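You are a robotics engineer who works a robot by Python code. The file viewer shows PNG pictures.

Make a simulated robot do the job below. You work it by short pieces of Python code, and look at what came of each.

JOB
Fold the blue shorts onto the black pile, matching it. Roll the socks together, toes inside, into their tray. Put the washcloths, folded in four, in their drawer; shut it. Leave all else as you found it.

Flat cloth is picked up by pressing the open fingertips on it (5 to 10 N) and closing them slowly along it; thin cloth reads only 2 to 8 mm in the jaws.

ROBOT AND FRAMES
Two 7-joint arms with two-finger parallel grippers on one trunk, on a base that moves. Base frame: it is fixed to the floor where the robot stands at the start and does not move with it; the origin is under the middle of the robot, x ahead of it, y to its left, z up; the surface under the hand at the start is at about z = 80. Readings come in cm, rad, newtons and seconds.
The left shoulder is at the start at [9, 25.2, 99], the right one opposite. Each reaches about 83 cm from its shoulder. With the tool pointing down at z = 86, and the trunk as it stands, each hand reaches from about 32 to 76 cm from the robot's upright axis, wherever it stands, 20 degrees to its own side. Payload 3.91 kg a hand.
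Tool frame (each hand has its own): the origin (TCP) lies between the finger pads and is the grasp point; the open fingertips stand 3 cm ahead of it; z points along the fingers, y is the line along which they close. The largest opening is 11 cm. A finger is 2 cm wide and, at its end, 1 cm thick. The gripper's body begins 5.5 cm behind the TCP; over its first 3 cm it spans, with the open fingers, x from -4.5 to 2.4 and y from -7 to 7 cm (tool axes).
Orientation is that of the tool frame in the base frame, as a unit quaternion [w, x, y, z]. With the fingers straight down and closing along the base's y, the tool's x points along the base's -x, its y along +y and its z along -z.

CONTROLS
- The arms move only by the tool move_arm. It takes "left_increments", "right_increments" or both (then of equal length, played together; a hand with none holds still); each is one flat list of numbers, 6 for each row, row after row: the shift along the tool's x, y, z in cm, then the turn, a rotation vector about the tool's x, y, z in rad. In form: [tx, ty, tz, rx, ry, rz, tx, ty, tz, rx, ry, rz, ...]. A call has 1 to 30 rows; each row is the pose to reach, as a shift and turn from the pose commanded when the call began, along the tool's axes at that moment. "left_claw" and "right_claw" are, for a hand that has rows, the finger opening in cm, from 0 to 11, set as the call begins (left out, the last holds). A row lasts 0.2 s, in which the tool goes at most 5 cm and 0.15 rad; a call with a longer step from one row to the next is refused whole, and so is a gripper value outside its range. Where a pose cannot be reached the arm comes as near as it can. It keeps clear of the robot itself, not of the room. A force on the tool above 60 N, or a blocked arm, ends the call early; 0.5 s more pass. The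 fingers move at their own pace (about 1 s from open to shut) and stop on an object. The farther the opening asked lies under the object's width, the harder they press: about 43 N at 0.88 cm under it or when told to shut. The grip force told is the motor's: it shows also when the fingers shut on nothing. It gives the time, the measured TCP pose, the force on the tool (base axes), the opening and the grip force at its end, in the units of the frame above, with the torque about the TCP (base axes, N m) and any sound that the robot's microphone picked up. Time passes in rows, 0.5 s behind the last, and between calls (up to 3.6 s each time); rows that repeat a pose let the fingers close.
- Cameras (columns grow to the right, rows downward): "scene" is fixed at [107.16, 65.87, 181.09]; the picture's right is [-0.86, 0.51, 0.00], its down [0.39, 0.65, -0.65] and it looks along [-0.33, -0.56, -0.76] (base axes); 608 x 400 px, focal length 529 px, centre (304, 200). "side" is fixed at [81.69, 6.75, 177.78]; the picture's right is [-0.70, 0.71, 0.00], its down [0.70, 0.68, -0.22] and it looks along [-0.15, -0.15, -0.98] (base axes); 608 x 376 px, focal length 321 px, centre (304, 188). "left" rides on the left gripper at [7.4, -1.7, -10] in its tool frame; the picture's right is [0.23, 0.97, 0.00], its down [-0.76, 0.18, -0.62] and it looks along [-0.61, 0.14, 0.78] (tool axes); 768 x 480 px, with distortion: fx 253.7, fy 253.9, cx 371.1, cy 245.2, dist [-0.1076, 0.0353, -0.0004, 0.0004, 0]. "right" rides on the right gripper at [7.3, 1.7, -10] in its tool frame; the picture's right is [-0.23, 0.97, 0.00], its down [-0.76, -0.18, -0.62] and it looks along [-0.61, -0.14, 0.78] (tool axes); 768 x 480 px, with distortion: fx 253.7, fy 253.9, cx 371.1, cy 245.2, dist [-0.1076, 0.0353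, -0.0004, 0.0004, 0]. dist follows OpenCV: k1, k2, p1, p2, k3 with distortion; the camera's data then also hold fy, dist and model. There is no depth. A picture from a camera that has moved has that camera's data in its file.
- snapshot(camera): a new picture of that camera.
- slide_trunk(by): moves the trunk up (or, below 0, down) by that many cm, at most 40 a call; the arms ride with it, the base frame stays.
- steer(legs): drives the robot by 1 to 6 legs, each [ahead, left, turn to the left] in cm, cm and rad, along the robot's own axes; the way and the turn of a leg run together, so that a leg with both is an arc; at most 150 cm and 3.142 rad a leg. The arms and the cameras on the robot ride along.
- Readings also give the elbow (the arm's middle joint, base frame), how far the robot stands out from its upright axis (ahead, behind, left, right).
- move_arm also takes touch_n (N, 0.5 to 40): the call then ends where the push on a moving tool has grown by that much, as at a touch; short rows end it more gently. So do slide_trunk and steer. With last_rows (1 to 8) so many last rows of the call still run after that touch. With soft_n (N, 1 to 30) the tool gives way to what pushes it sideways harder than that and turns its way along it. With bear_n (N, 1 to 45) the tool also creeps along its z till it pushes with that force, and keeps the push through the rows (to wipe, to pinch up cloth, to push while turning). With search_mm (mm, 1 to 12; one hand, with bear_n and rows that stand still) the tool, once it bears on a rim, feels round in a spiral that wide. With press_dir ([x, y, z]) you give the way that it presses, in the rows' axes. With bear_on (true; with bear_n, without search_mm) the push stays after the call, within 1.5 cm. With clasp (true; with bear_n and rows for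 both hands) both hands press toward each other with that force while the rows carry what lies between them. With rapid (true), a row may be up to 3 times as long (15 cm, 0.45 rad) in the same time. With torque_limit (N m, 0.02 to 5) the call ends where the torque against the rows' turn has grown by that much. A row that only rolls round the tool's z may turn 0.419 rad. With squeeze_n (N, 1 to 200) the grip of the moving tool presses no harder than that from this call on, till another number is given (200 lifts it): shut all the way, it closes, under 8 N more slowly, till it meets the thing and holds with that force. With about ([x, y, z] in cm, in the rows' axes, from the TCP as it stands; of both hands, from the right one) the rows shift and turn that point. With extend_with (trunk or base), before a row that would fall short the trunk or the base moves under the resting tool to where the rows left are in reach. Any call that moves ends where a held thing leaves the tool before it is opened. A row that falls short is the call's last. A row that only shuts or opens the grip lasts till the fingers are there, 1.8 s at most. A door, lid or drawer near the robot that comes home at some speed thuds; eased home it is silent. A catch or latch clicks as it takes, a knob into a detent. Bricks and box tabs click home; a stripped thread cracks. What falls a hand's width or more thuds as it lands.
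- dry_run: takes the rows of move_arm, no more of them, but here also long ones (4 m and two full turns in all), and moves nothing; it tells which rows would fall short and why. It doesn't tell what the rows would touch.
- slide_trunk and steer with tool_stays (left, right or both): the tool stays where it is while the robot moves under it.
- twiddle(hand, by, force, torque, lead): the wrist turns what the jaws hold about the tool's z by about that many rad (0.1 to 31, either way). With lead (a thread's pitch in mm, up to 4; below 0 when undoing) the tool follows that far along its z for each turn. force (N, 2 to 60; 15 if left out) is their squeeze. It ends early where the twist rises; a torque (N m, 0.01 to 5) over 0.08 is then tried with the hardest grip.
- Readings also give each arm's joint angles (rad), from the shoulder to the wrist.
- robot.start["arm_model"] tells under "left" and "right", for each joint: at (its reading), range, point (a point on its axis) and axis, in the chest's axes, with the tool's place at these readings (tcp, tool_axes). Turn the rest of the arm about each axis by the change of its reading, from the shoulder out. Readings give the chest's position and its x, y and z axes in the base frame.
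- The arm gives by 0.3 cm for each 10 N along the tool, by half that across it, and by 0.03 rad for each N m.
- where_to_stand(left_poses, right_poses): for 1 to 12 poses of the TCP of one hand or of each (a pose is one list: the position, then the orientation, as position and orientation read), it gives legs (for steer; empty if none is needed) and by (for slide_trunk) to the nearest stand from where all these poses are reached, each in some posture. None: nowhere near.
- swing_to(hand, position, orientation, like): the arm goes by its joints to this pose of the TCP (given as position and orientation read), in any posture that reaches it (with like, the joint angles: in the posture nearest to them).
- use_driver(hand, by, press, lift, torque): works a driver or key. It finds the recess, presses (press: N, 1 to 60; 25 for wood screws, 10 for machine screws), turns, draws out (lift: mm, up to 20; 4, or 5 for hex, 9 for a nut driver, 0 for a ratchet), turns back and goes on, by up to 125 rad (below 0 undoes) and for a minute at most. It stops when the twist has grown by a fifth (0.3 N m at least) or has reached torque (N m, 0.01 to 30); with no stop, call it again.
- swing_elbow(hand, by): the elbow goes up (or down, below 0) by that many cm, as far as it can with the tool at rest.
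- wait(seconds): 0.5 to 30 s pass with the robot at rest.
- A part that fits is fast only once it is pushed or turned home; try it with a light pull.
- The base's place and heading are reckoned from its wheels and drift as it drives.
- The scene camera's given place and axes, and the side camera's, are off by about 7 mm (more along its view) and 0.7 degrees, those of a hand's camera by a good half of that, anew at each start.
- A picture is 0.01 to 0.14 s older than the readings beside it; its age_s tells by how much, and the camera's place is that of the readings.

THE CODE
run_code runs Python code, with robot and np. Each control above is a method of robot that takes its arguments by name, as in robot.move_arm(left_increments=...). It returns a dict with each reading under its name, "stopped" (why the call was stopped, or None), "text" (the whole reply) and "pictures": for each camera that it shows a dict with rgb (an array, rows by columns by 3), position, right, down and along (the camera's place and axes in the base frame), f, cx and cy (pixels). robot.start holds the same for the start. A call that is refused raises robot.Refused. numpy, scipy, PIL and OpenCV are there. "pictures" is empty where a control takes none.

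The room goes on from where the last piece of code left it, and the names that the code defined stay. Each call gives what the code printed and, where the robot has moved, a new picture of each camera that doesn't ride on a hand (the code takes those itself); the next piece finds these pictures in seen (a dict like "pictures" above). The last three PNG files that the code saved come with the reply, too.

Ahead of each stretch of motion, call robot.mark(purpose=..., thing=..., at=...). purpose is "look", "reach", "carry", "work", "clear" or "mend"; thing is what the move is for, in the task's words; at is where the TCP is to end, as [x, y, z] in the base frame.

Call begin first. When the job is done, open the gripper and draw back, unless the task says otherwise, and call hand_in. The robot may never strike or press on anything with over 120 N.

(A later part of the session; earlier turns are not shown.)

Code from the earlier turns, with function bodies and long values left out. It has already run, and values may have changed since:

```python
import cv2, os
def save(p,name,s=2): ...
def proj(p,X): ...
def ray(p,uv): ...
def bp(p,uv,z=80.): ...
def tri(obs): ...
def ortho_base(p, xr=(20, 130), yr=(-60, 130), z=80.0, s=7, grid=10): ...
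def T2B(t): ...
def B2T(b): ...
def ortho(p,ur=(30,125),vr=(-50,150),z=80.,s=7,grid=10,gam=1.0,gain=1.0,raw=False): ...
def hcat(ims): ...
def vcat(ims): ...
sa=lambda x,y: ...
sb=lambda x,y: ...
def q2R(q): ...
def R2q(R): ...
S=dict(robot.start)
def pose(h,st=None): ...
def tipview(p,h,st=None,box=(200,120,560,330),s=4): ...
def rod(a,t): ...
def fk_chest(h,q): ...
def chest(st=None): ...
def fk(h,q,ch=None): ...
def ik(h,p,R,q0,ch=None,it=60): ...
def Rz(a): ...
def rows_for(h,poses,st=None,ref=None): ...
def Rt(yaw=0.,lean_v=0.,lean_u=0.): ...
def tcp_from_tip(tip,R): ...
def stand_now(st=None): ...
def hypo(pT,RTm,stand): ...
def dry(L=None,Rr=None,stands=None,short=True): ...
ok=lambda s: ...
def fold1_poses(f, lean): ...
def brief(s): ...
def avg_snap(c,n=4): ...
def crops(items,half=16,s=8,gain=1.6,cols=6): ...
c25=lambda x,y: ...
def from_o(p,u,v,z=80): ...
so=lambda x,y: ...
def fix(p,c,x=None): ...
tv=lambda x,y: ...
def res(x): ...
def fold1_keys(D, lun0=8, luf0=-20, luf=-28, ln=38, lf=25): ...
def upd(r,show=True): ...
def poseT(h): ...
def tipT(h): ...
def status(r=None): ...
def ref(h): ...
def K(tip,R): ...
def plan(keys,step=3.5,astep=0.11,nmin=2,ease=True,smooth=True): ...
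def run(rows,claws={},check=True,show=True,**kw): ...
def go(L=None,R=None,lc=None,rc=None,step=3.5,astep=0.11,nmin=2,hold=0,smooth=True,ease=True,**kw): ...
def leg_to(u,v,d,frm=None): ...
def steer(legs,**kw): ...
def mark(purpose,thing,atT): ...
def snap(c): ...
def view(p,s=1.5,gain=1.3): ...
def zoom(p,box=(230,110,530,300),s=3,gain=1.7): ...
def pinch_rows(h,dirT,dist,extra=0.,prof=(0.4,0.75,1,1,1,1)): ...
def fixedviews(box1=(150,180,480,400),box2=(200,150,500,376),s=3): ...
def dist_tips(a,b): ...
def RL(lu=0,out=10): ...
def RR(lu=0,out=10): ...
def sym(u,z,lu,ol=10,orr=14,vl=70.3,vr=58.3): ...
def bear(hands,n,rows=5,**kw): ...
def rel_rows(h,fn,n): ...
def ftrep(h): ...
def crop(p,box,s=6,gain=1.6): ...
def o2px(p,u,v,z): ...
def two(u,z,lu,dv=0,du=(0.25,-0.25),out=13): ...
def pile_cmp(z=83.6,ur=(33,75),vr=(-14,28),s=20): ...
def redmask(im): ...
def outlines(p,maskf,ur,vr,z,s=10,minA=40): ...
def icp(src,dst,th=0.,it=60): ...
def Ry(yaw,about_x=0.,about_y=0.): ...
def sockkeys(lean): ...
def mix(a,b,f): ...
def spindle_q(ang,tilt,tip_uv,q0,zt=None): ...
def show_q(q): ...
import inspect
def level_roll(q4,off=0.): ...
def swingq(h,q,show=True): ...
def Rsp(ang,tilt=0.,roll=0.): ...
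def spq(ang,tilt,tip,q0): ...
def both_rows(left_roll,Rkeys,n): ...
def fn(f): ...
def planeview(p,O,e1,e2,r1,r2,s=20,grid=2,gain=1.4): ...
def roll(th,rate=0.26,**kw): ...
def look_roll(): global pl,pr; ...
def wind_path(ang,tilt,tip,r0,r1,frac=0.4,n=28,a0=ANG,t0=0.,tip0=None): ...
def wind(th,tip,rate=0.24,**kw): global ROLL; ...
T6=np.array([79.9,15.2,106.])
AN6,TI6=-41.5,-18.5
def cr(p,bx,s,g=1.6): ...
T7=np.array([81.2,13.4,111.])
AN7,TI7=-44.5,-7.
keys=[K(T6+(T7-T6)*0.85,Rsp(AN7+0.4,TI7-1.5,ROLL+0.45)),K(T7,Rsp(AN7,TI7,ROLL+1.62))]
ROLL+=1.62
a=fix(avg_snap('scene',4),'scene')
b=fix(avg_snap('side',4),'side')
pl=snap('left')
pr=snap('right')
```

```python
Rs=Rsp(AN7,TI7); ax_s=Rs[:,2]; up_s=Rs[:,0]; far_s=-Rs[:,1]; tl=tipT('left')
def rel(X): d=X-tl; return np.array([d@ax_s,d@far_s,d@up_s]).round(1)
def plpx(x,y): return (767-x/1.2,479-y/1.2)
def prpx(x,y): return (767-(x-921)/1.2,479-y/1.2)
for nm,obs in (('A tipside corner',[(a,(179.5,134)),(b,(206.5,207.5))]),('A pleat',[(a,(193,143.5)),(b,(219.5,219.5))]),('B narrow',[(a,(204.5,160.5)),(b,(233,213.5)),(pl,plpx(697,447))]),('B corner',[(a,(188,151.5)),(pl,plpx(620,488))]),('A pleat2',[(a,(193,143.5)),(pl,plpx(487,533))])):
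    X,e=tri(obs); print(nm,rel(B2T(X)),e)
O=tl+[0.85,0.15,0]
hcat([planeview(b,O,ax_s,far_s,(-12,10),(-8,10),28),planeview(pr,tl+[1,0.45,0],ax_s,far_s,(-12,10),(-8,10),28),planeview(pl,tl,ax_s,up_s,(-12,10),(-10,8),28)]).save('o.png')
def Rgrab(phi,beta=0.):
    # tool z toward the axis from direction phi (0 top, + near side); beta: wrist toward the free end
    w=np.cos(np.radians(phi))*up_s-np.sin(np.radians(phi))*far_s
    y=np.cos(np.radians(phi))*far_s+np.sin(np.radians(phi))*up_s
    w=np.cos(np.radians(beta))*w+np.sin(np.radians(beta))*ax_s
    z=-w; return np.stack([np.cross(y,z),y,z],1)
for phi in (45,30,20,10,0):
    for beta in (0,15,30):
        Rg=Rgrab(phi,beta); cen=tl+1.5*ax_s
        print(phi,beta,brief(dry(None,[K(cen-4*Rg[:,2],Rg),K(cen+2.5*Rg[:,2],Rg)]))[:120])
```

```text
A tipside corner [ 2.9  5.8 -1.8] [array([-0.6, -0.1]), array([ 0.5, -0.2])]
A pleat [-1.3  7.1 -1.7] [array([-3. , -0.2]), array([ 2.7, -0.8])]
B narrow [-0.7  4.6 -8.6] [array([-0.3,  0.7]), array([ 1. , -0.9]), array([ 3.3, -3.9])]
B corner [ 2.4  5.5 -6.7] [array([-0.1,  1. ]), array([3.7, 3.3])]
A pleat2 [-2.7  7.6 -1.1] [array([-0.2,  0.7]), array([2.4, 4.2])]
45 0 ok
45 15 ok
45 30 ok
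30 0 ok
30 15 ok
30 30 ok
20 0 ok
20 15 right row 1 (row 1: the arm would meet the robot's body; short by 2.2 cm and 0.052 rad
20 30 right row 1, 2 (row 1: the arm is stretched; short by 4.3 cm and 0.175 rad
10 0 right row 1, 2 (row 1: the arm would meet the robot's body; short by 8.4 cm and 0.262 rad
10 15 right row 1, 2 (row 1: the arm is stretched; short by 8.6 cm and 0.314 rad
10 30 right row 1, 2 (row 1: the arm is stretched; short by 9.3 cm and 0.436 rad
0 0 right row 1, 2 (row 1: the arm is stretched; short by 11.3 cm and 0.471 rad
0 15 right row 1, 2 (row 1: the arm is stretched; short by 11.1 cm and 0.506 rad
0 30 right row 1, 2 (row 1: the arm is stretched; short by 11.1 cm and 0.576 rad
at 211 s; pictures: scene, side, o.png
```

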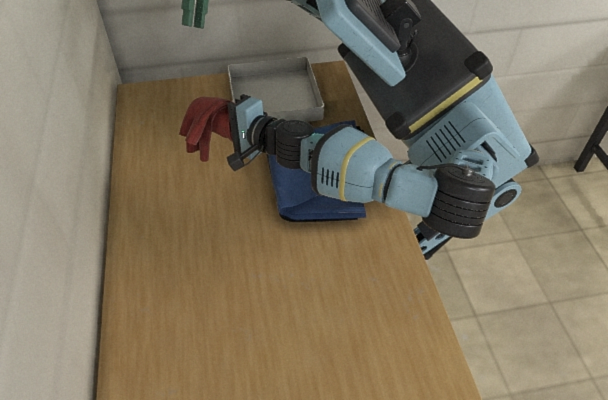

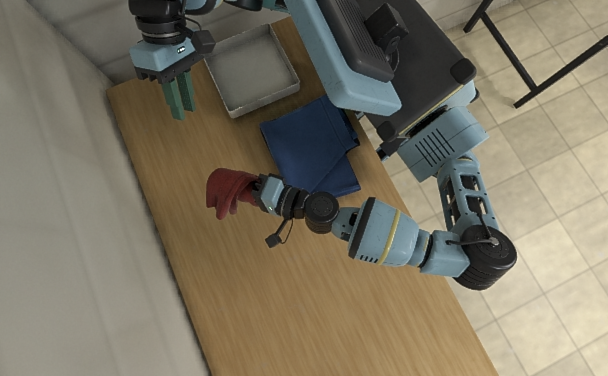

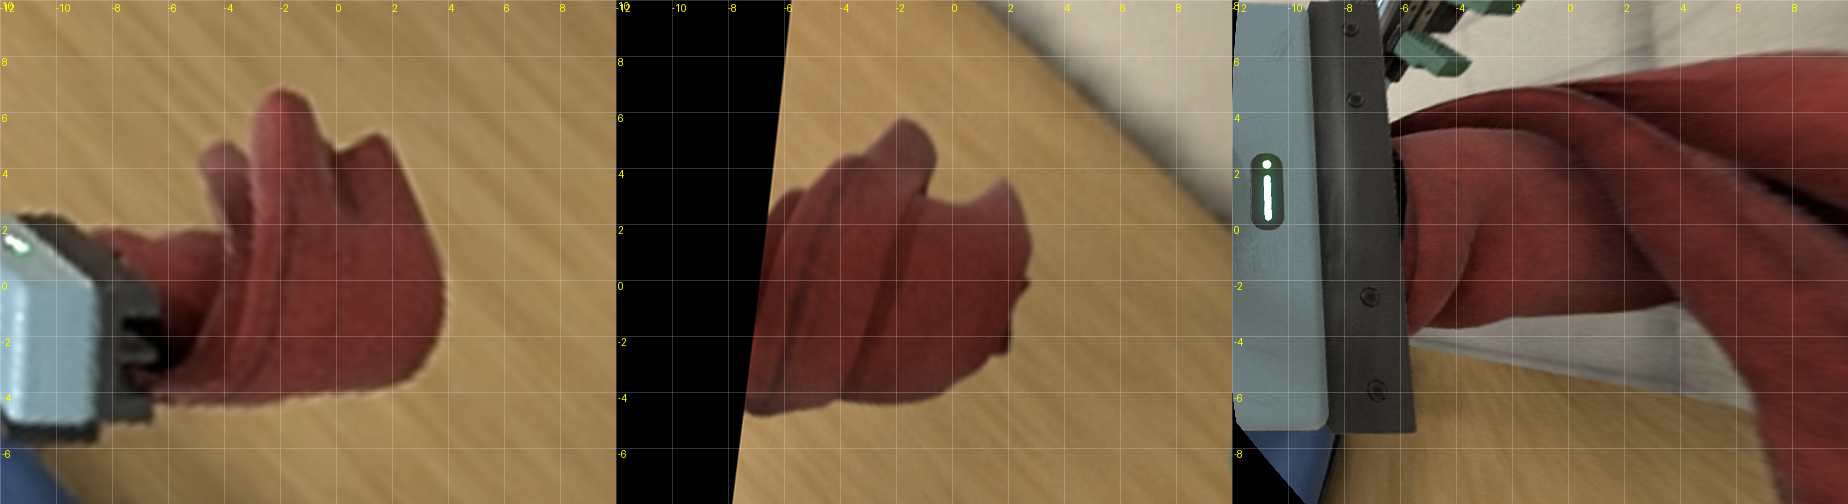

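```python
Rg=Rgrab(24,4); cen=tl+1.6*ax_s; yg=Rg[:,1]
keys=[K(cen-4.5*Rg[:,2]+0.9*yg,Rg),K(cen+3.0*Rg[:,2]+0.9*yg,Rg)]
print(brief(dry(None,keys)))
mark('reach','free end of the sock roll',keys[1][0])
go(R=keys[:1],rc=11,step=2.5,nmin=6)
pr=snap('right'); pl=snap('left')
def mk(p,pts,col=(255,255,0)):
    q=dict(p); im=p['rgb'].copy()
    for X in pts:
        u=proj(p,T2B(np.array(X))); cv2.circle(im,(int(round(u[0])),int(round(u[1]))),2,col,-1)
    q['rgb']=im; return q
pts=[keys[1][0]+3*Rg[:,2]+sy*5.5*yg+sx*Rg[:,0] for sy in (-1,1) for sx in (-1,1)]+[tl]
hcat([view(mk(pl,pts),1.2,1.5),view(mk(pr,pts),1.2)]).save('h.png')
```

```text
ok
t 212.5 stopped: None stand [21.1 -1.2  7.4] chest z 100.45
  left tip [ 81.19  13.44 111.  ] zdir [ 0.7  -0.7  -0.12] open 0.44 grip 14.2 F [-0.4  0.2 -0.1] q [-0.14  2.34  1.    1.93 -2.84  0.03 -3.02]
  right tip [ 82.27  10.95 115.17] zdir [ 0.16  0.42 -0.89] open 10.98 grip 0.0 F [ 0.9  1.3 -0.5] q [ 2.75 -0.1  -1.23  0.51 -1.36  1.74 -1.44]
  * right joints allow a turn about the tool's z of [4.363, -1.571]
at 213 s; pictures: scene, side, h.png
```

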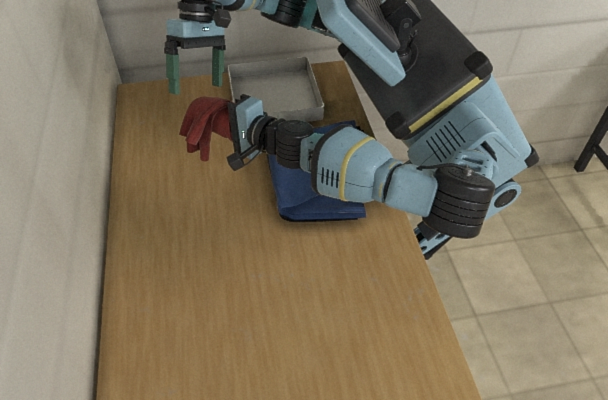

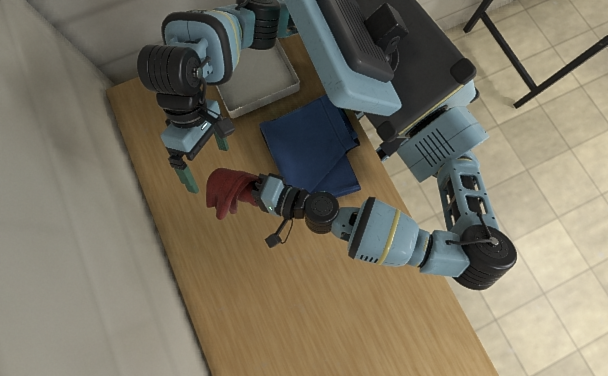

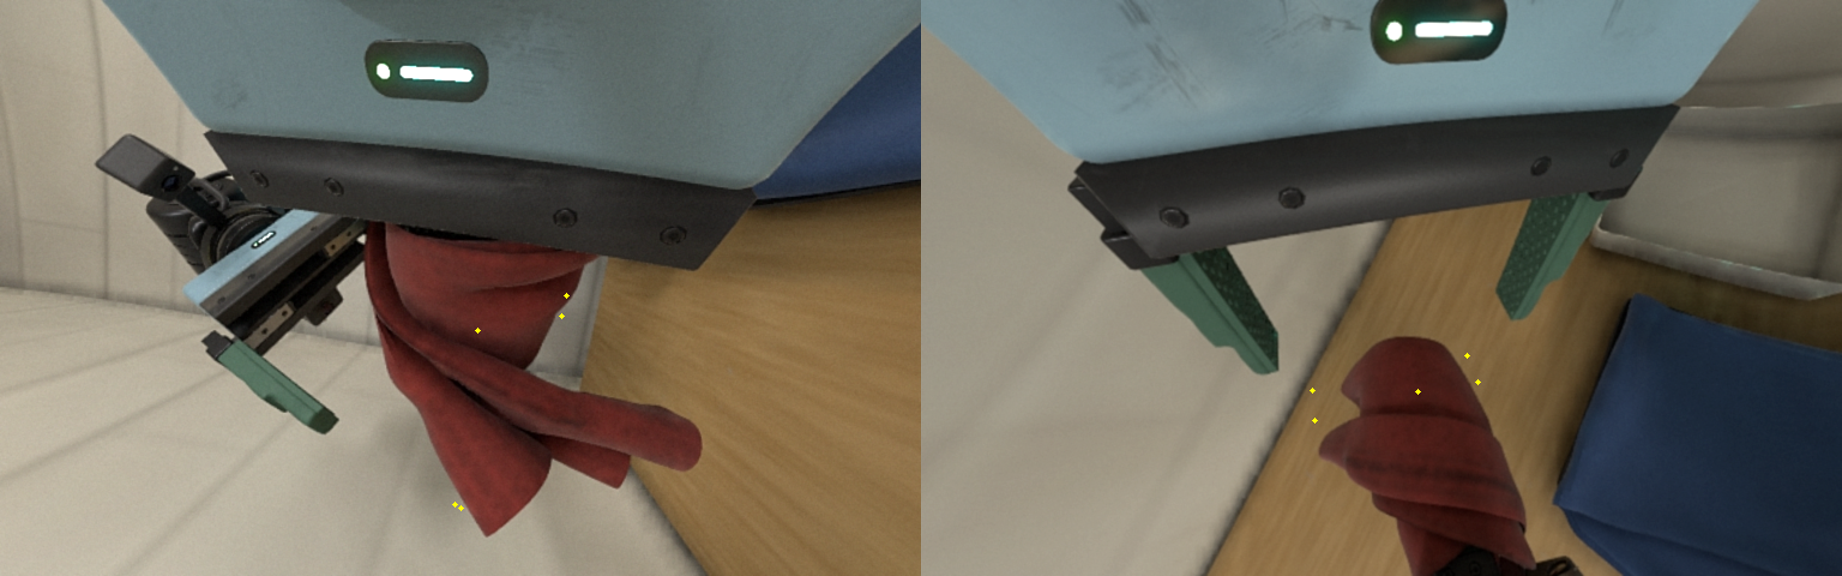

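```python
go(R=keys[1:],step=2.0,show=False)
mark('reach','grip the free end of the sock roll',cen)
go(R=[K(cen+3.0*Rg[:,2]+0.1*yg,Rg)],rc=0,nmin=6,hold=4,squeeze_n=14)
pr=snap('right'); pl=snap('left')
hcat([view(pl,1.2,1.5),view(pr,1.2,1.5)]).save('h.png')
a=snap('scene'); b=snap('side'); hcat([cr(a,(160,65,270,175),7),cr(b,(185,135,295,245),7)]).save('f.png')
```

```text
t 222.2 stopped: None stand [21.1 -1.2  7.4] chest z 100.45
  left tip [ 80.98  13.39 110.99] zdir [ 0.7  -0.7  -0.12] open 0.44 grip 14.2 F [-5.4  1.3  0. ] q [-0.14  2.34  1.    1.94 -2.84  0.03 -3.02]
  right tip [ 83.12  13.57 108.2 ] zdir [ 0.16  0.42 -0.89] open 1.72 grip 10.7 F [ 5.9 -0.1 -0.1] q [ 2.61 -0.04 -1.26  0.77 -1.4   1.6  -1.31]
  * left_mean force [-3.88, 2.95, -0.08]
  * right_mean force [4.8, -1.84, 0.33]
  * right joints allow a turn about the tool's z of [4.363, -1.571]
at 223 s; pictures: scene, side, h.png, f.png
```

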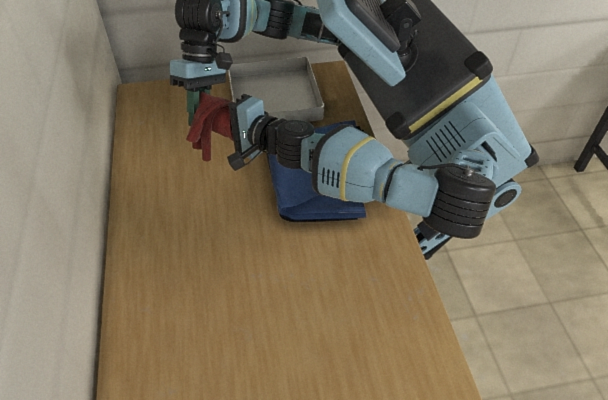

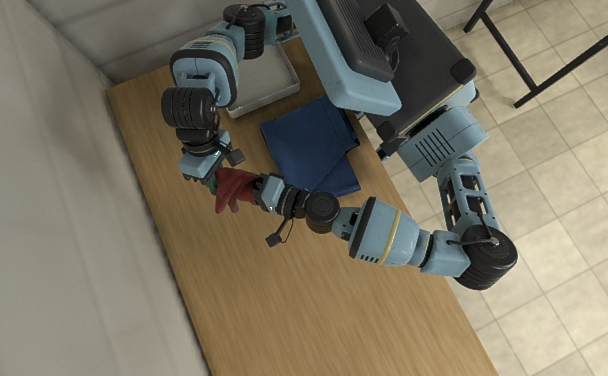

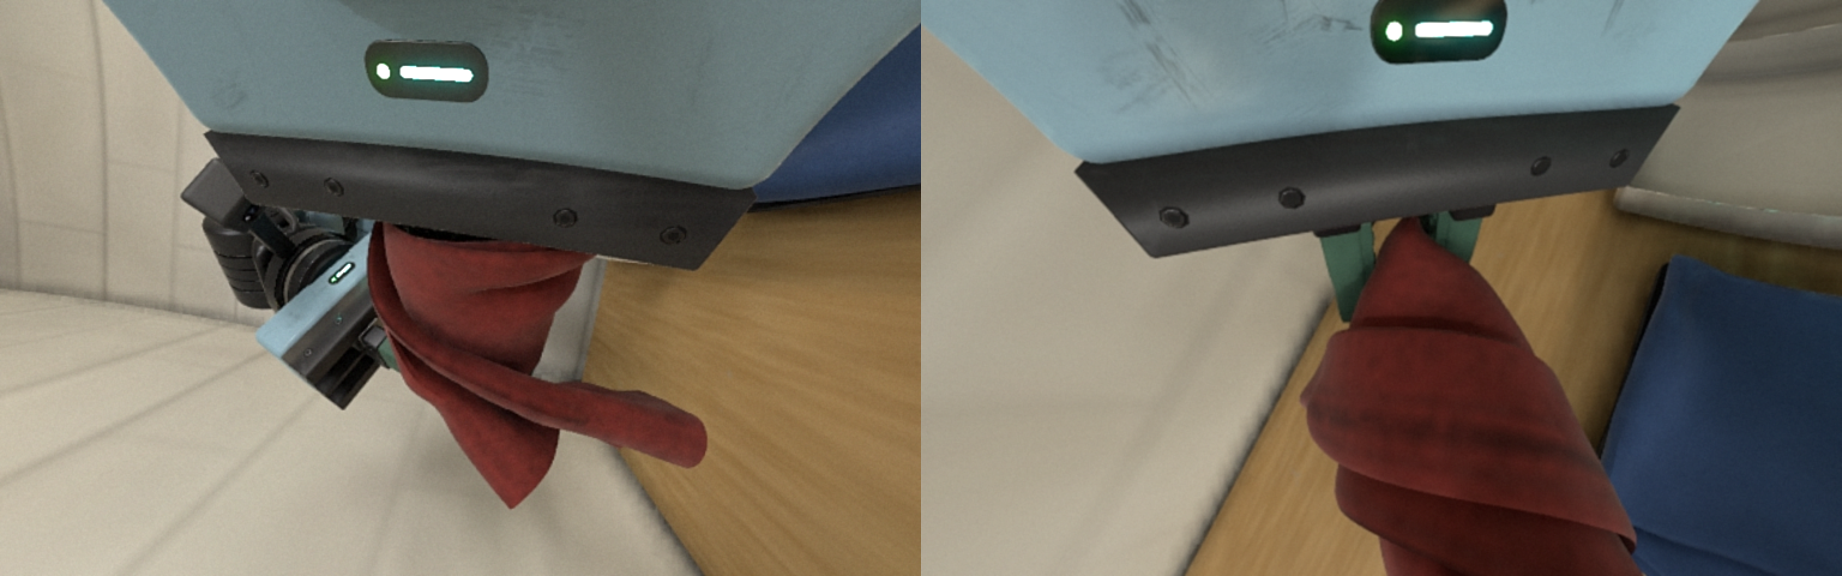

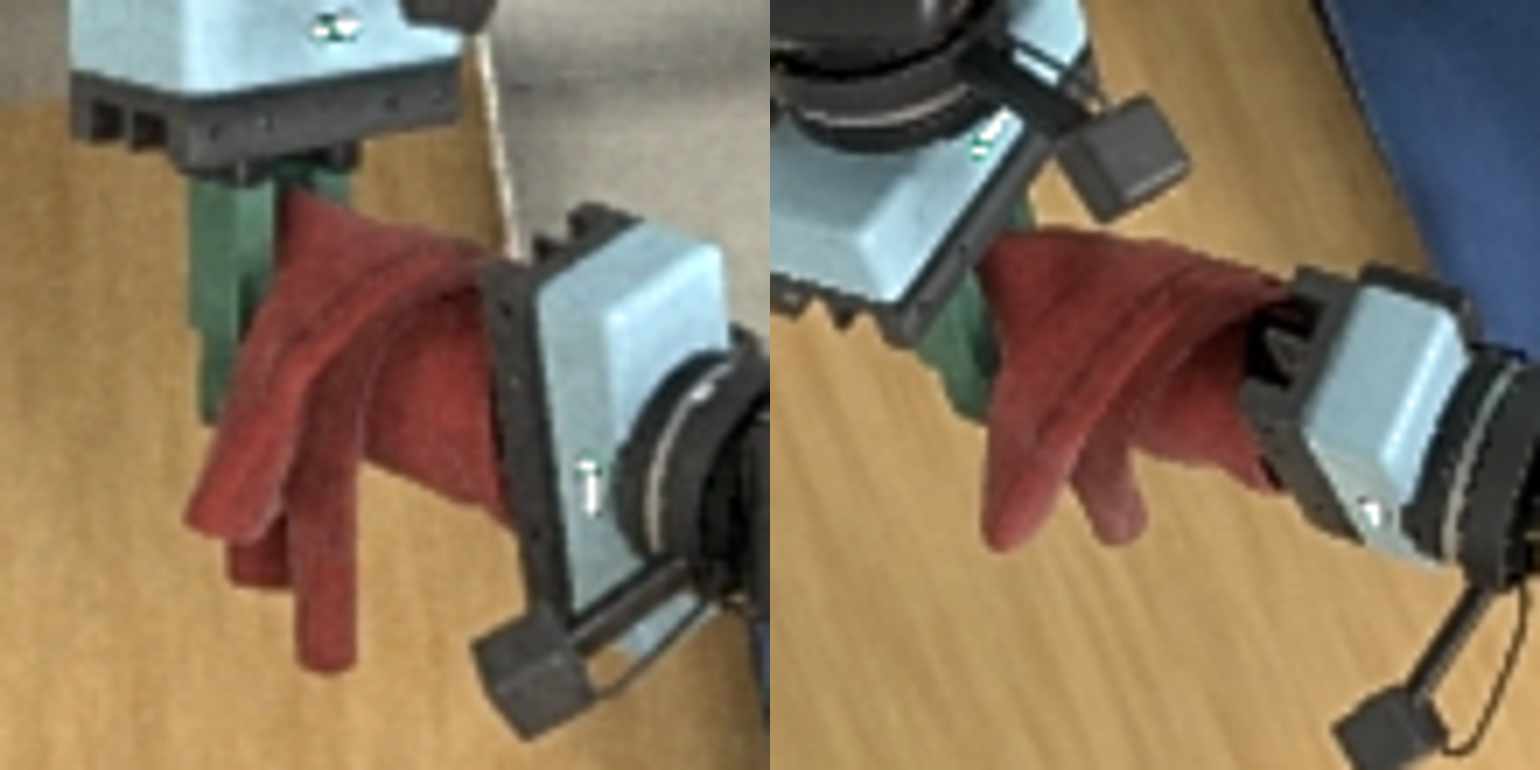

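```python
mark('work','draw the sock roll off the left fingers',cen+10*ax_s)
r=robot.move_arm(left_increments=[0.]*12,left_claw=0.9); upd(r)
t1=cen+3.0*Rg[:,2]+0.1*yg
go(R=[K(t1+3.5*ax_s,Rg)],step=0.7,nmin=5)
pr=snap('right'); pl=snap('left')
hcat([view(pl,1.2,1.5),view(pr,1.2,1.5)]).save('h.png')
a=snap('scene'); b=snap('side'); hcat([cr(a,(150,55,270,175),7),cr(b,(175,125,295,245),7)]).save('f.png')
```

```text
t 224.1 stopped: None stand [21.1 -1.2  7.4] chest z 100.45
  left tip [ 80.97  13.32 110.89] zdir [ 0.7  -0.7  -0.13] open 0.92 grip 0.2 F [-5.3  0.4 -2.4] q [-0.13  2.34  0.99  1.94 -2.84  0.03 -3.02]
  right tip [ 83.14  13.56 108.2 ] zdir [ 0.16  0.42 -0.89] open 1.41 grip 10.7 F [5.7 1.  1.6] q [ 2.61 -0.04 -1.26  0.77 -1.4   1.6  -1.31]
  * left_mean force [-5.06, 2.86, -1.43]
  * right_mean force [5.9, -1.78, 1.66]
  * left joints allow a turn about the tool's z of [0.0, -6.283]
t 226.2 stopped: None stand [21.1 -1.2  7.4] chest z 100.45
  left tip [ 81.2   13.4  111.02] zdir [ 0.7  -0.7  -0.12] open 0.92 grip 0.1 F [-0.  -0.8 -0.9] q [-0.14  2.35  1.    1.93 -2.84  0.04 -3.02]
  right tip [ 85.43  11.21 107.72] zdir [ 0.16  0.41 -0.9 ] open 0.94 grip 11.7 F [ 0.3  1.9 -0.1] q [ 2.6  -0.02 -1.26  0.7  -1.4   1.62 -1.4 ]
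  * right joints allow a turn about the tool's z of [4.363, -1.571]
at 227 s; pictures: scene, side, h.png, f.png
```

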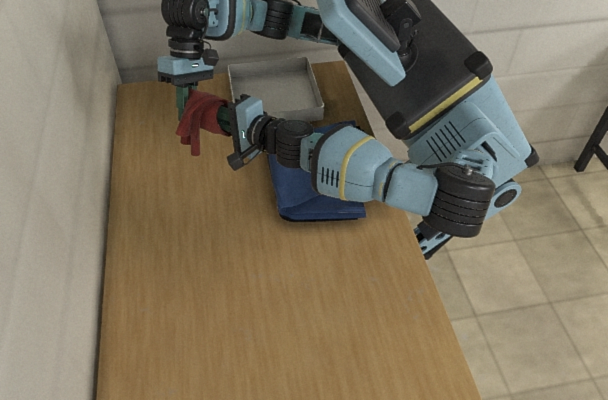

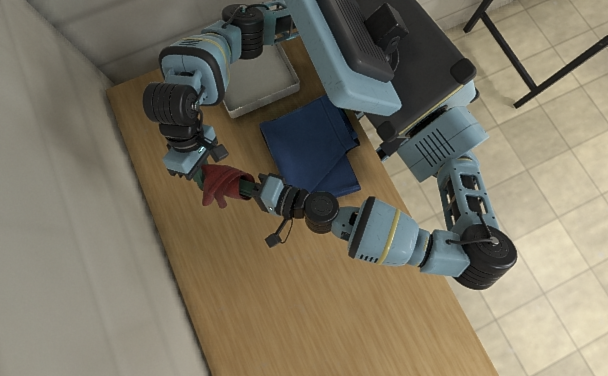

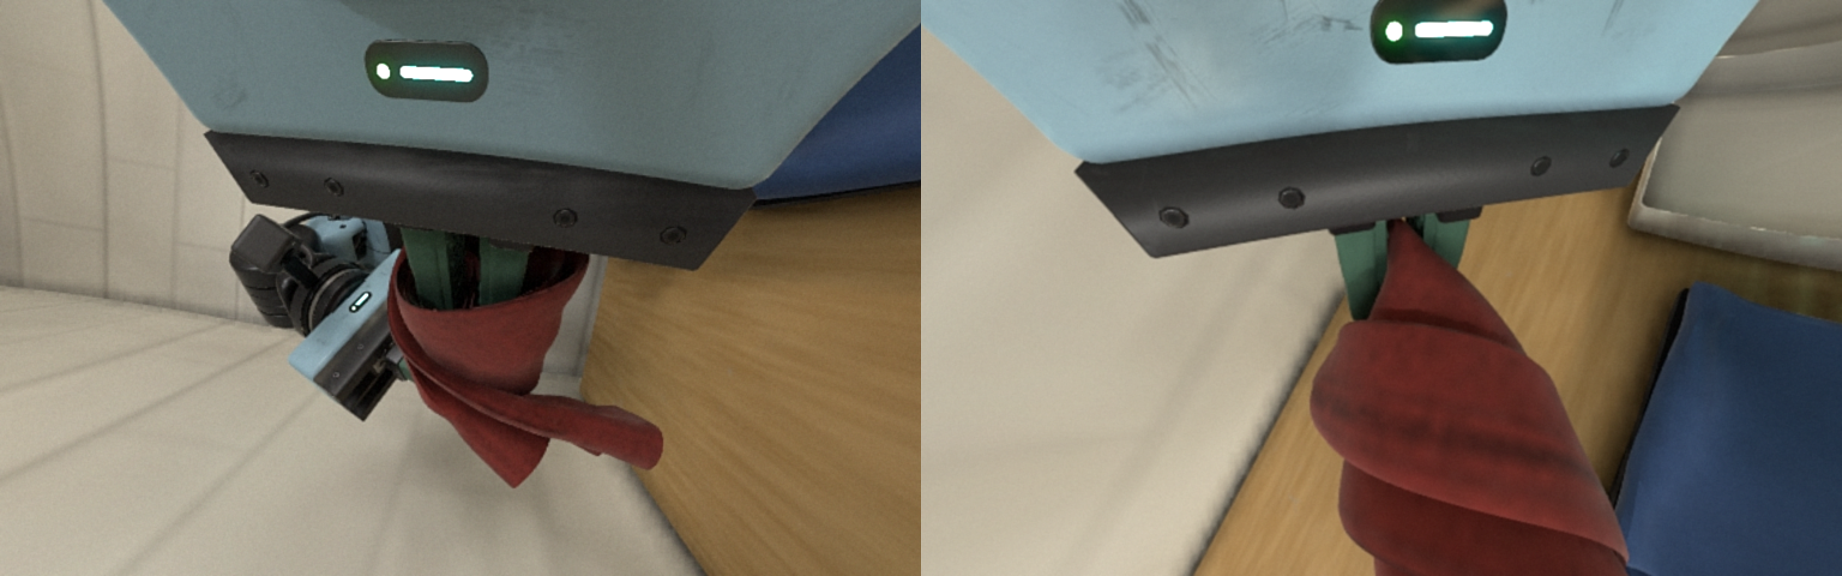

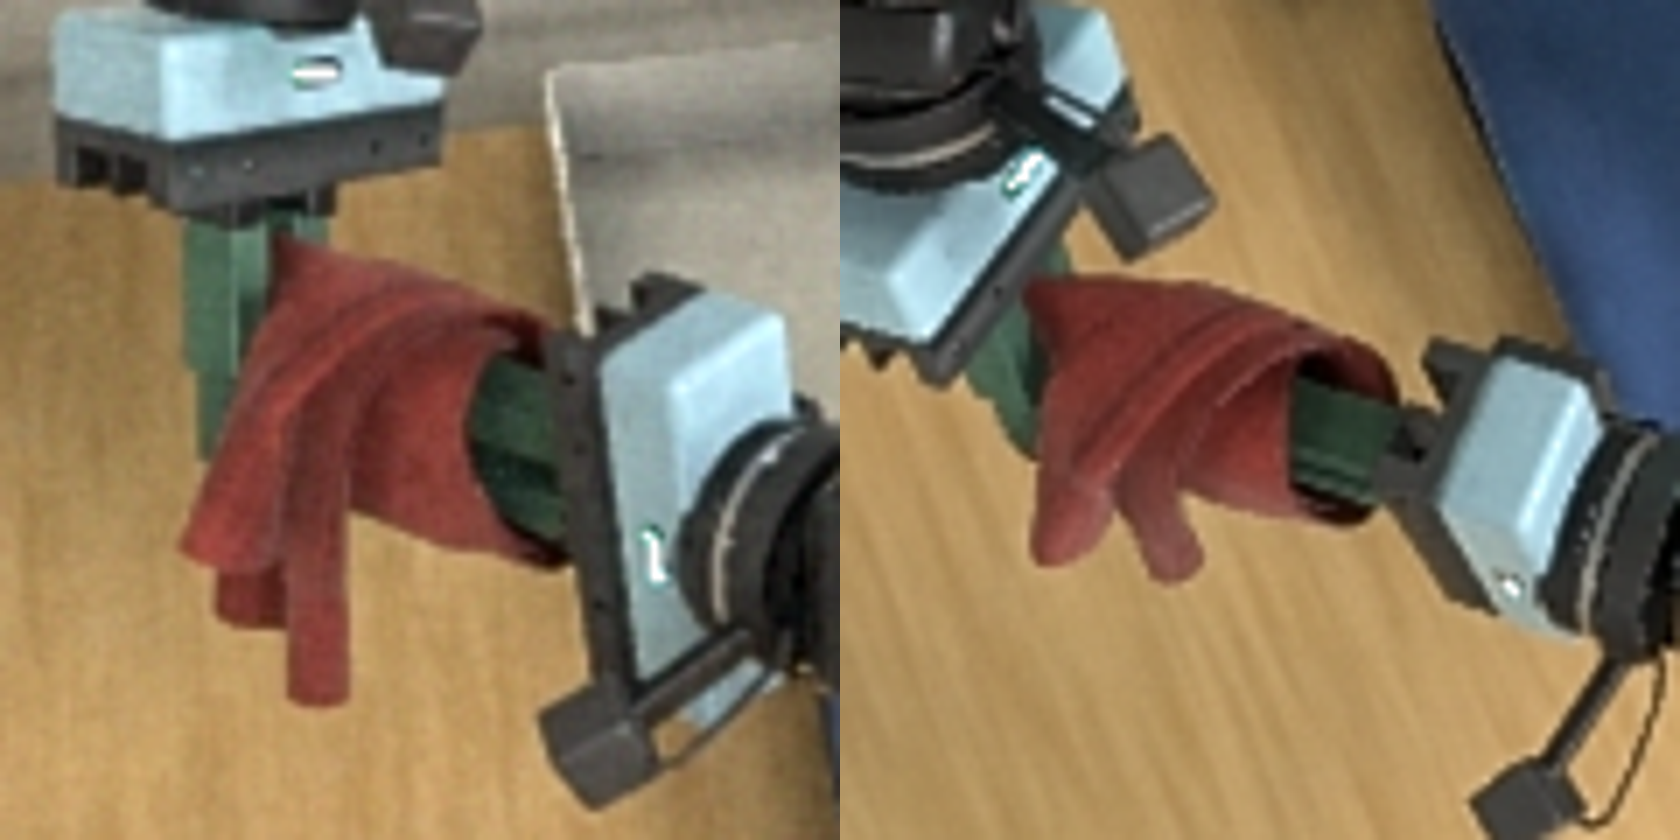

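```python
keys=[K(t1+11*ax_s,Rg)]
print(brief(dry(None,keys)))
go(R=keys,step=1.6)
pr=snap('right'); pl=snap('left')
hcat([zoom(pl,(250,90,490,290),4,1.6),view(pr,1.2,1.5)]).save('h.png')
a=snap('scene'); b=snap('side'); hcat([cr(a,(130,45,250,165),7),cr(b,(155,115,275,235),7)]).save('f.png')
```

```text
ok
t 230.2 stopped: None stand [21.1 -1.2  7.4] chest z 100.45
  left tip [ 81.19  13.41 111.04] zdir [ 0.7  -0.7  -0.12] open 0.92 grip 0.1 F [-0.5  0.1 -0.3] q [-0.14  2.34  1.    1.93 -2.84  0.04 -3.02]
  right tip [ 90.69   5.99 106.85] zdir [ 0.16  0.41 -0.9 ] open 0.94 grip 11.7 F [ 0.3  1.  -0.3] q [ 2.6  -0.07 -1.28  0.36 -1.42  1.65 -1.7 ]
  * right joints allow a turn about the tool's z of [4.712, -1.222]
at 231 s; pictures: scene, side, h.png, f.png
```

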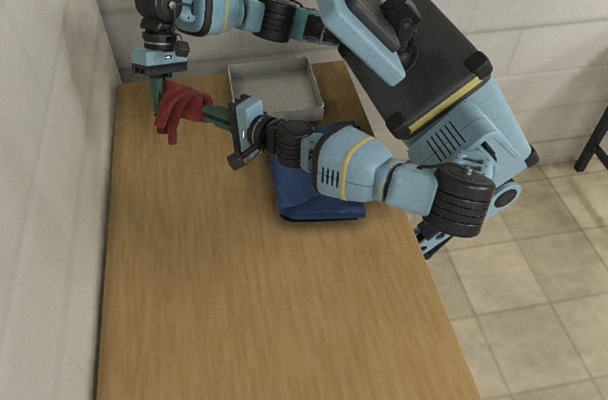

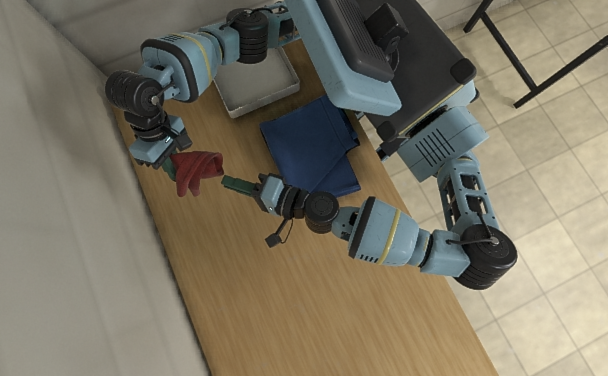

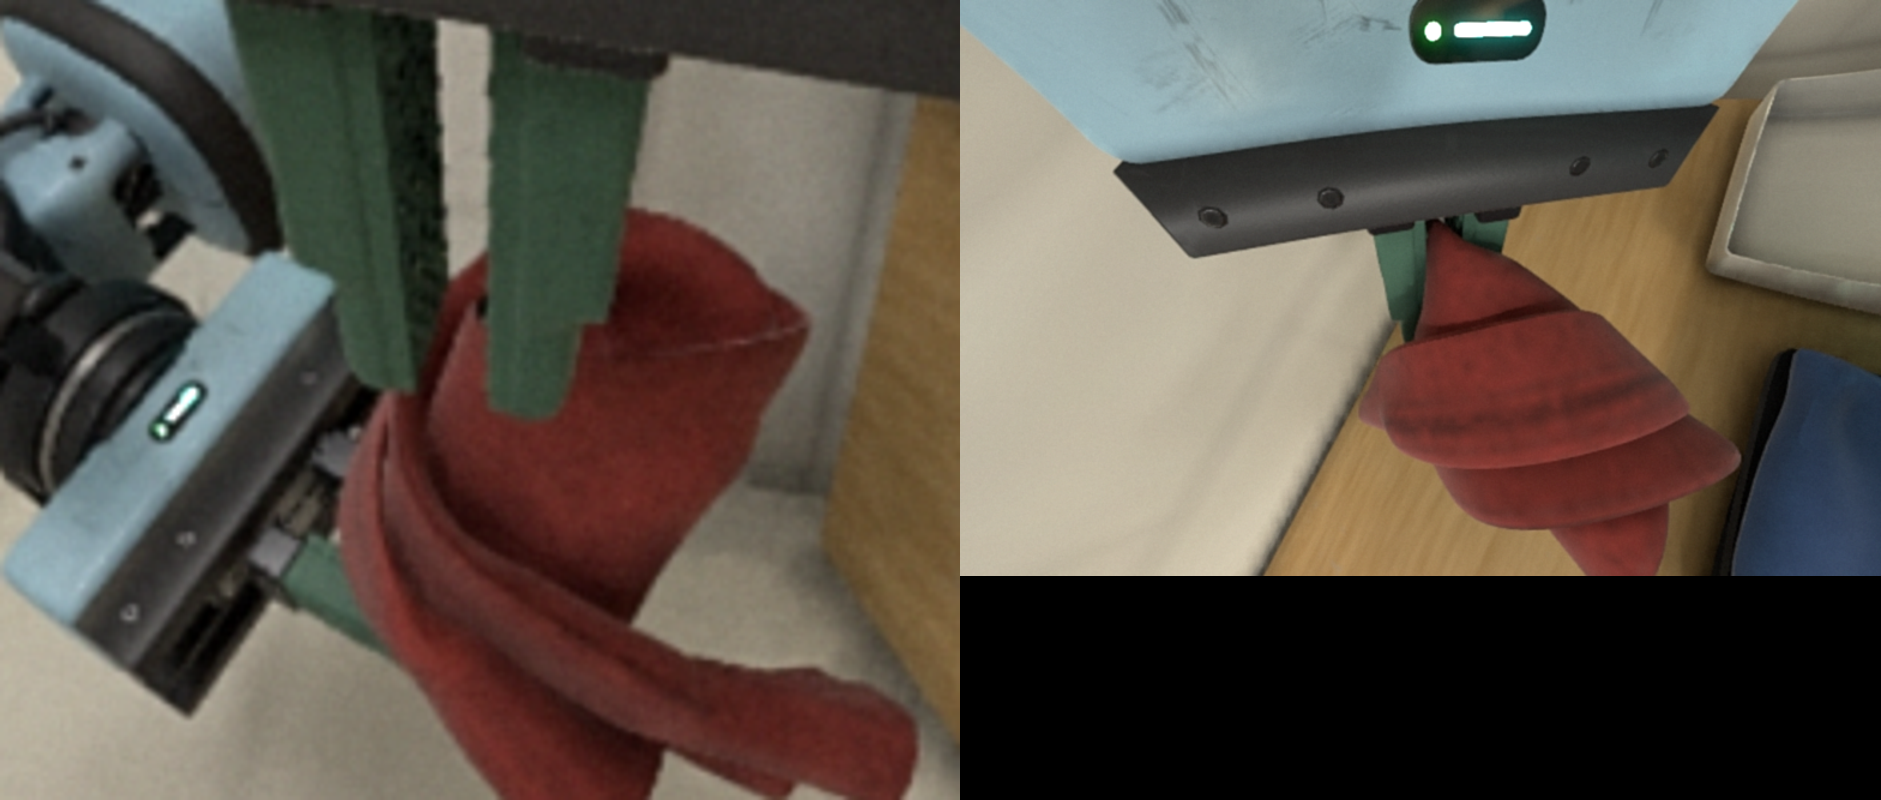

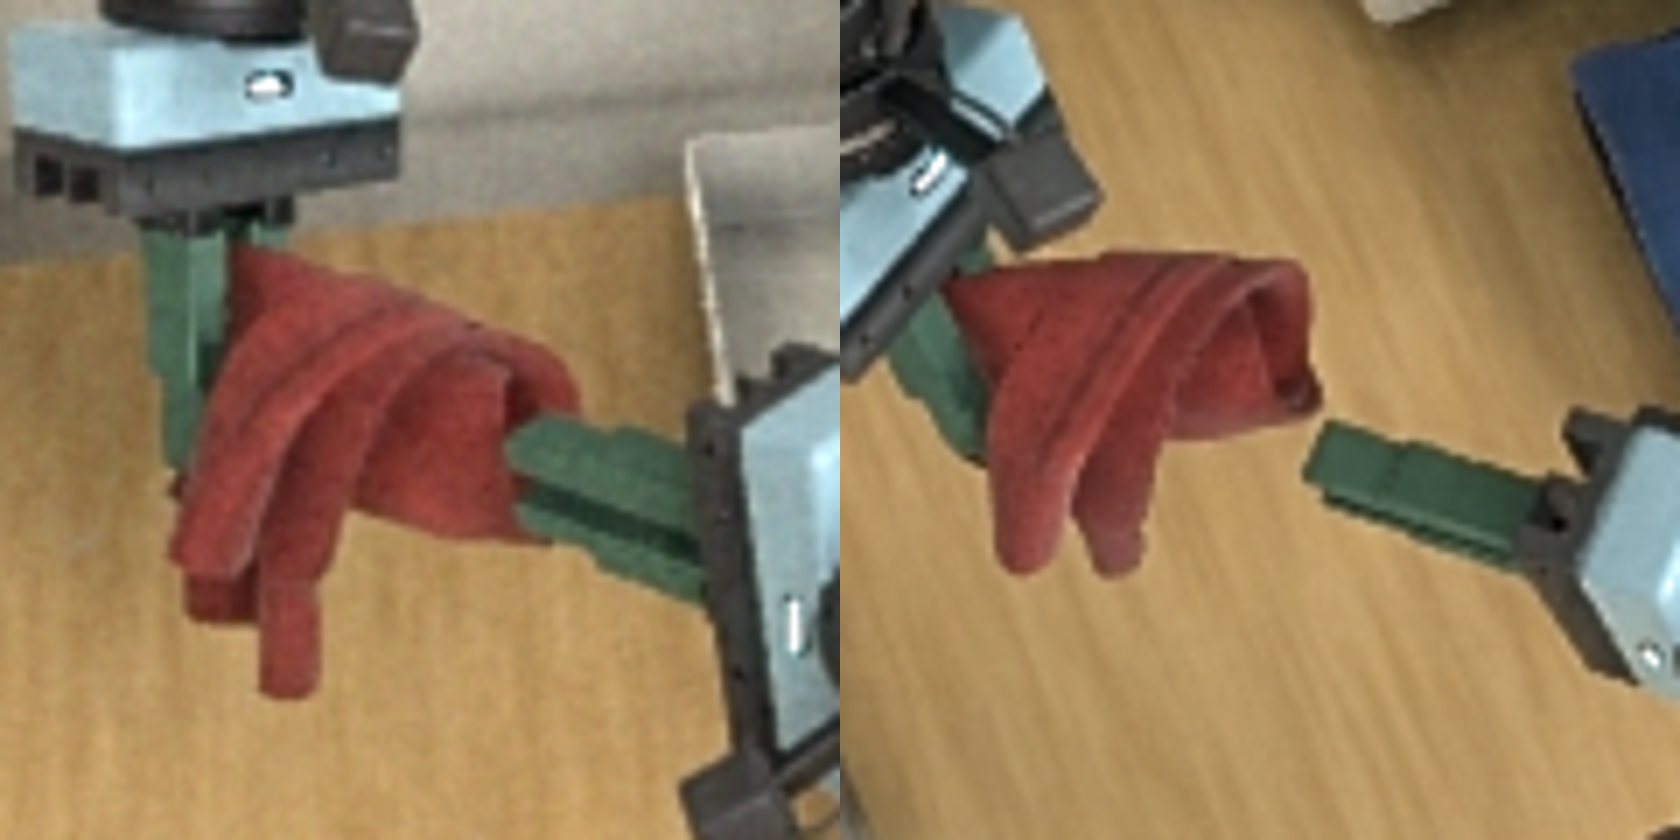

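```python
a=fix(avg_snap('scene'),'scene'); b=fix(avg_snap('side'),'side')
hcat([ortho(a,(44,80),(-46,-10),86.5,16,grid=2,gain=1.3),ortho(b,(44,80),(-46,-10),86.5,16,grid=2,gain=1.3),ortho(a,(44,80),(-46,-10),80.5,16,grid=2,gain=1.3)]).save('o.png')
print('start q',robot.start['left_joint angles'],robot.start['right_joint angles'])
print('elbows',B2T(S['left_elbow']).round(1),B2T(S['right_elbow']).round(1))
def ik_at(h,tip,R,stand,q0):
    p,RR=hypo(tcp_from_tip(tip,R),R,stand); q,e1,e2=ik(h,p,RR,q0,it=200)
    pp,_,pts,_=fk(h,q); x,y,hd=S['robot x, y, heading']; M=Rz(hd)@Rz(-np.radians(stand[2]))
    P=(pts-[x,y,0])@M+[stand[0],stand[1],0]
    return q.round(2),round(e1,2),round(e2,2),P[3].round(0),P[5].round(0)
for st in ((21.1,-1.2,7.4),(16,14,0),(12,12,0),(12,18,0)):
  for yaw in (0,-20):
    R_=Ry(yaw,-42,0); tip=[64,-24,82]
    print(st,yaw,ik_at('right',tip,R_,st,S['right_joint angles']),brief(dry(None,[K([66,-22,97],Ry(yaw,-25)),K(tip,R_)],stands=st))[:100])
```

```text
start q [2.618, 0.723, -1.7, 1.689, 1.899, -1.686, 0.965] [2.742, 0.661, -1.471, 1.97, -1.0, 1.777, -1.745]
elbows [ 42.8  49.3 116.2] [ 62.6 -16.  113. ]
(21.1, -1.2, 7.4) 0 (array([ 2.64,  0.46, -2.54,  0.36, -0.2 ,  1.93, -2.94]), np.float64(30.93), np.float64(0.36), array([ 64., -34., 110.]), array([ 93., -40., 116.])) ok
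(21.1, -1.2, 7.4) -20 (array([ 2.63,  0.55, -2.36,  0.36, -0.36,  1.98, -2.87]), np.float64(31.3), np.float64(0.44), array([ 63., -37., 110.]), array([ 92., -44., 116.])) ok
(16, 14, 0) 0 (array([-0.51,  1.73,  1.09,  1.73, -0.85,  1.31, -2.88]), np.float64(0.86), np.float64(0.08), array([ 33., -44., 101.]), array([ 63., -37.,  99.])) ok
(16, 14, 0) -20 (array([ 1.92,  1.55, -1.31,  1.87, -0.96,  1.13, -2.63]), np.float64(0.0), np.float64(0.0), array([ 29., -44.,  99.]), array([ 59., -38.,  98.])) ok
(12, 12, 0) 0 (array([ 1.87,  1.26, -1.17,  1.56, -0.96,  1.45, -2.89]), np.float64(0.0), np.float64(0.0), array([ 34., -44.,  96.]), array([ 64., -39.,  98.])) ok
(12, 12, 0) -20 (array([ 1.9 ,  1.42, -1.25,  1.78, -1.02,  1.14, -2.57]), np.float64(0.0), np.float64(0.0), array([ 29., -46.,  98.]), array([ 59., -38.,  98.])) ok
(12, 18, 0) 0 (array([ 1.39,  1.08, -0.36,  1.38, -1.26,  1.83, -2.9 ]), np.float64(0.0), np.float64(0.0), array([ 35., -36.,  89.]), array([ 64., -39.,  98.])) ok
(12, 18, 0) -20 (array([ 1.9 ,  1.45, -1.26,  1.61, -0.94,  1.25, -2.74]), np.float64(0.0), np.float64(0.0), array([ 28., -40.,  98.]), array([ 59., -38.,  98.])) ok
at 233 s; pictures: scene, side, o.png
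```

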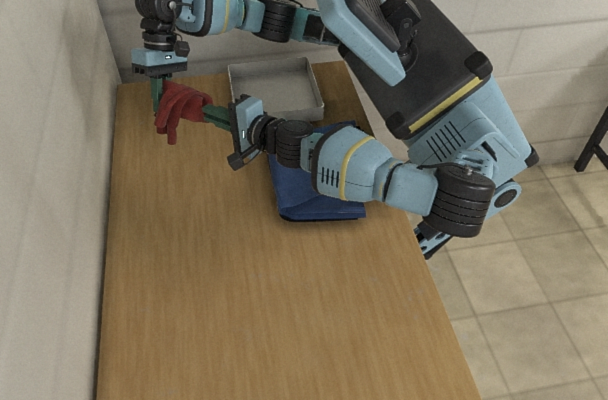

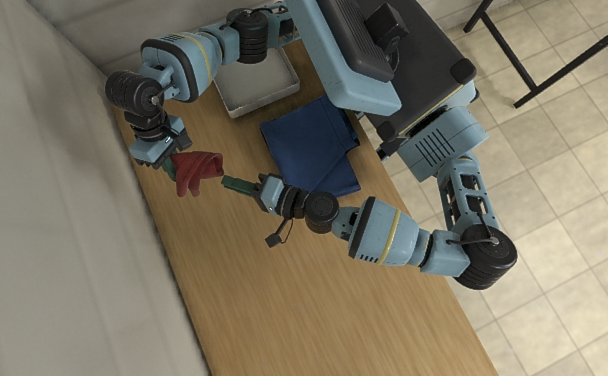

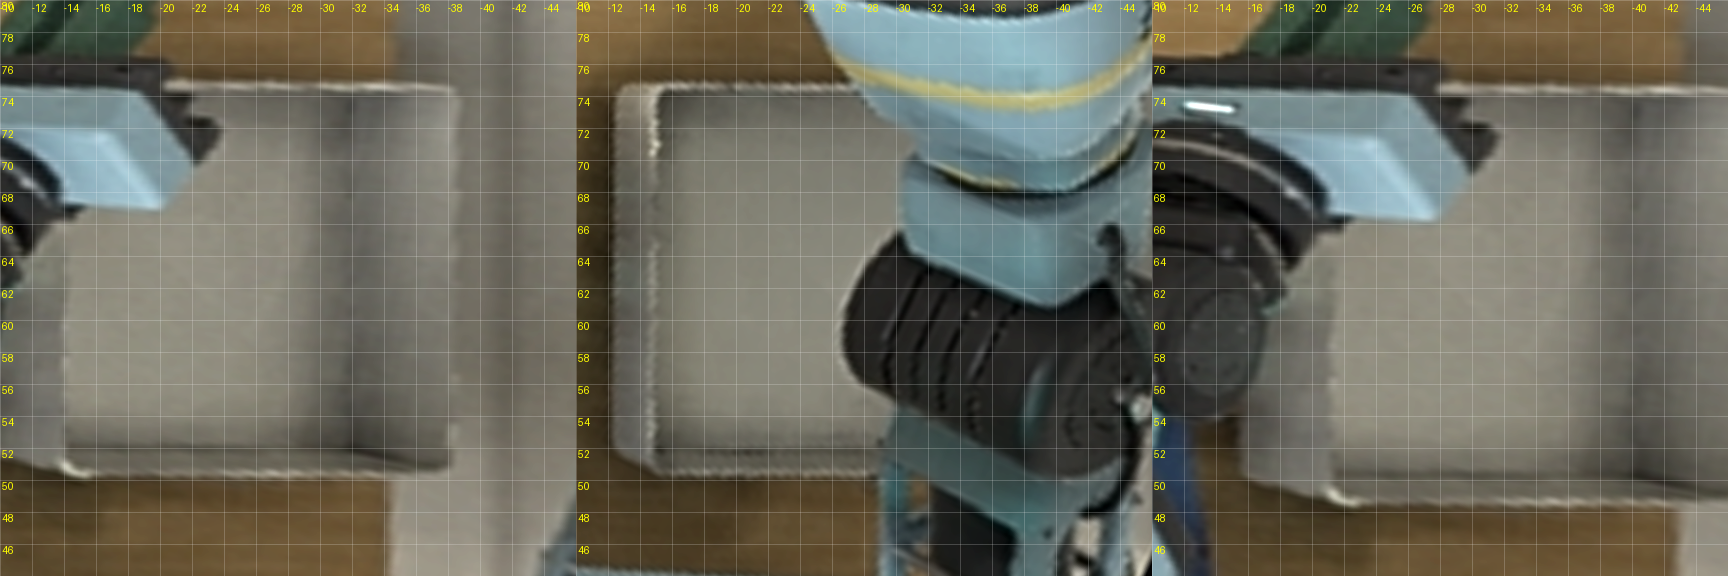

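```python
YW=-15; yh=Ry(YW)[:,1]; P=np.array([65.3,-24.,0])
def Pk(d,z,phi): return K(P+d*yh+[0,0,z],Ry(YW,-phi,0))
st=(12,16,0)
pth=[K([75,-8,102],Ry(-30,-15,0)),Pk(-8,96,0),Pk(-8,89,0),Pk(-4.5,85.3,0),Pk(0.5,82.7,5),Pk(0,82.2,42)]
print(brief(dry(None,pth,stands=st)))
mark('carry','sock roll to its tray',pth[2][0])
steer([leg_to(*st)])
print('elbows',B2T(S['left_elbow']).round(1),B2T(S['right_elbow']).round(1))
print(brief(dry(None,pth)))
```

```text
ok
t 239.7 stopped: None stand [12.6 16.1 -0.2] chest z 100.47
  left tip [ 73.59  22.88 111.06] zdir [ 0.61 -0.78 -0.12] open 0.92 grip 0.1 F [-0.2  0.  -0.4] q [-0.14  2.34  1.    1.93 -2.84  0.04 -3.02]
  right tip [ 82.06  14.31 106.84] zdir [ 0.21  0.38 -0.9 ] open 0.94 grip 11.1 F [1.1 0.8 0. ] q [ 2.6  -0.07 -1.28  0.36 -1.42  1.65 -1.69]
elbows [ 40.1  63.5 116.2] [ 51.4  -3.9 113. ]
ok
at 240 s; pictures: scene, side
```

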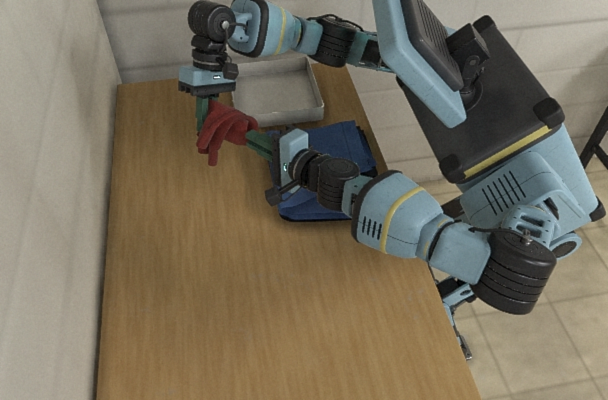

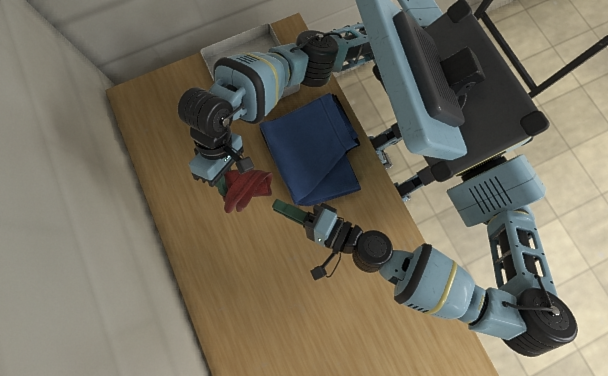

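```python
go(R=[K([76,-6,103],Ry(-33,-15,0)),Pk(-7.3,95.5,2),Pk(-7.5,89.5,0)],step=3.5)
print('elbows',B2T(S['right_elbow']).round(1))
pr=snap('right'); pl=snap('left')
hcat([view(pl,1.2,1.4),view(pr,1.2,1.4)]).save('h.png')
a=fix(avg_snap('scene'),'scene'); b=snap('side'); hcat([cr(a,(215,20,345,140),7),cr(b,(190,0,320,120),7)]).save('f.png')
```

```text
t 247.7 stopped: None stand [12.6 16.1 -0.2] chest z 100.43
  left tip [ 73.61  22.85 111.06] zdir [ 0.61 -0.78 -0.12] open 0.92 grip 0.1 F [-0.3  0.2 -0.3] q [-0.13  2.34  0.99  1.93 -2.84  0.03 -3.02]
  right tip [ 63.4  -31.28  89.42] zdir [ 0.  0. -1.] open 0.82 grip 24.2 F [ 0.4  0.1 -0.1] q [ 2.43  1.23 -1.5   1.6  -1.48  1.85 -2.5 ]
  * right joints allow a turn about the tool's z of [5.411, -0.349]
elbows [ 34.9 -39.4 102.6]
at 248 s; pictures: scene, side, h.png, f.png
```

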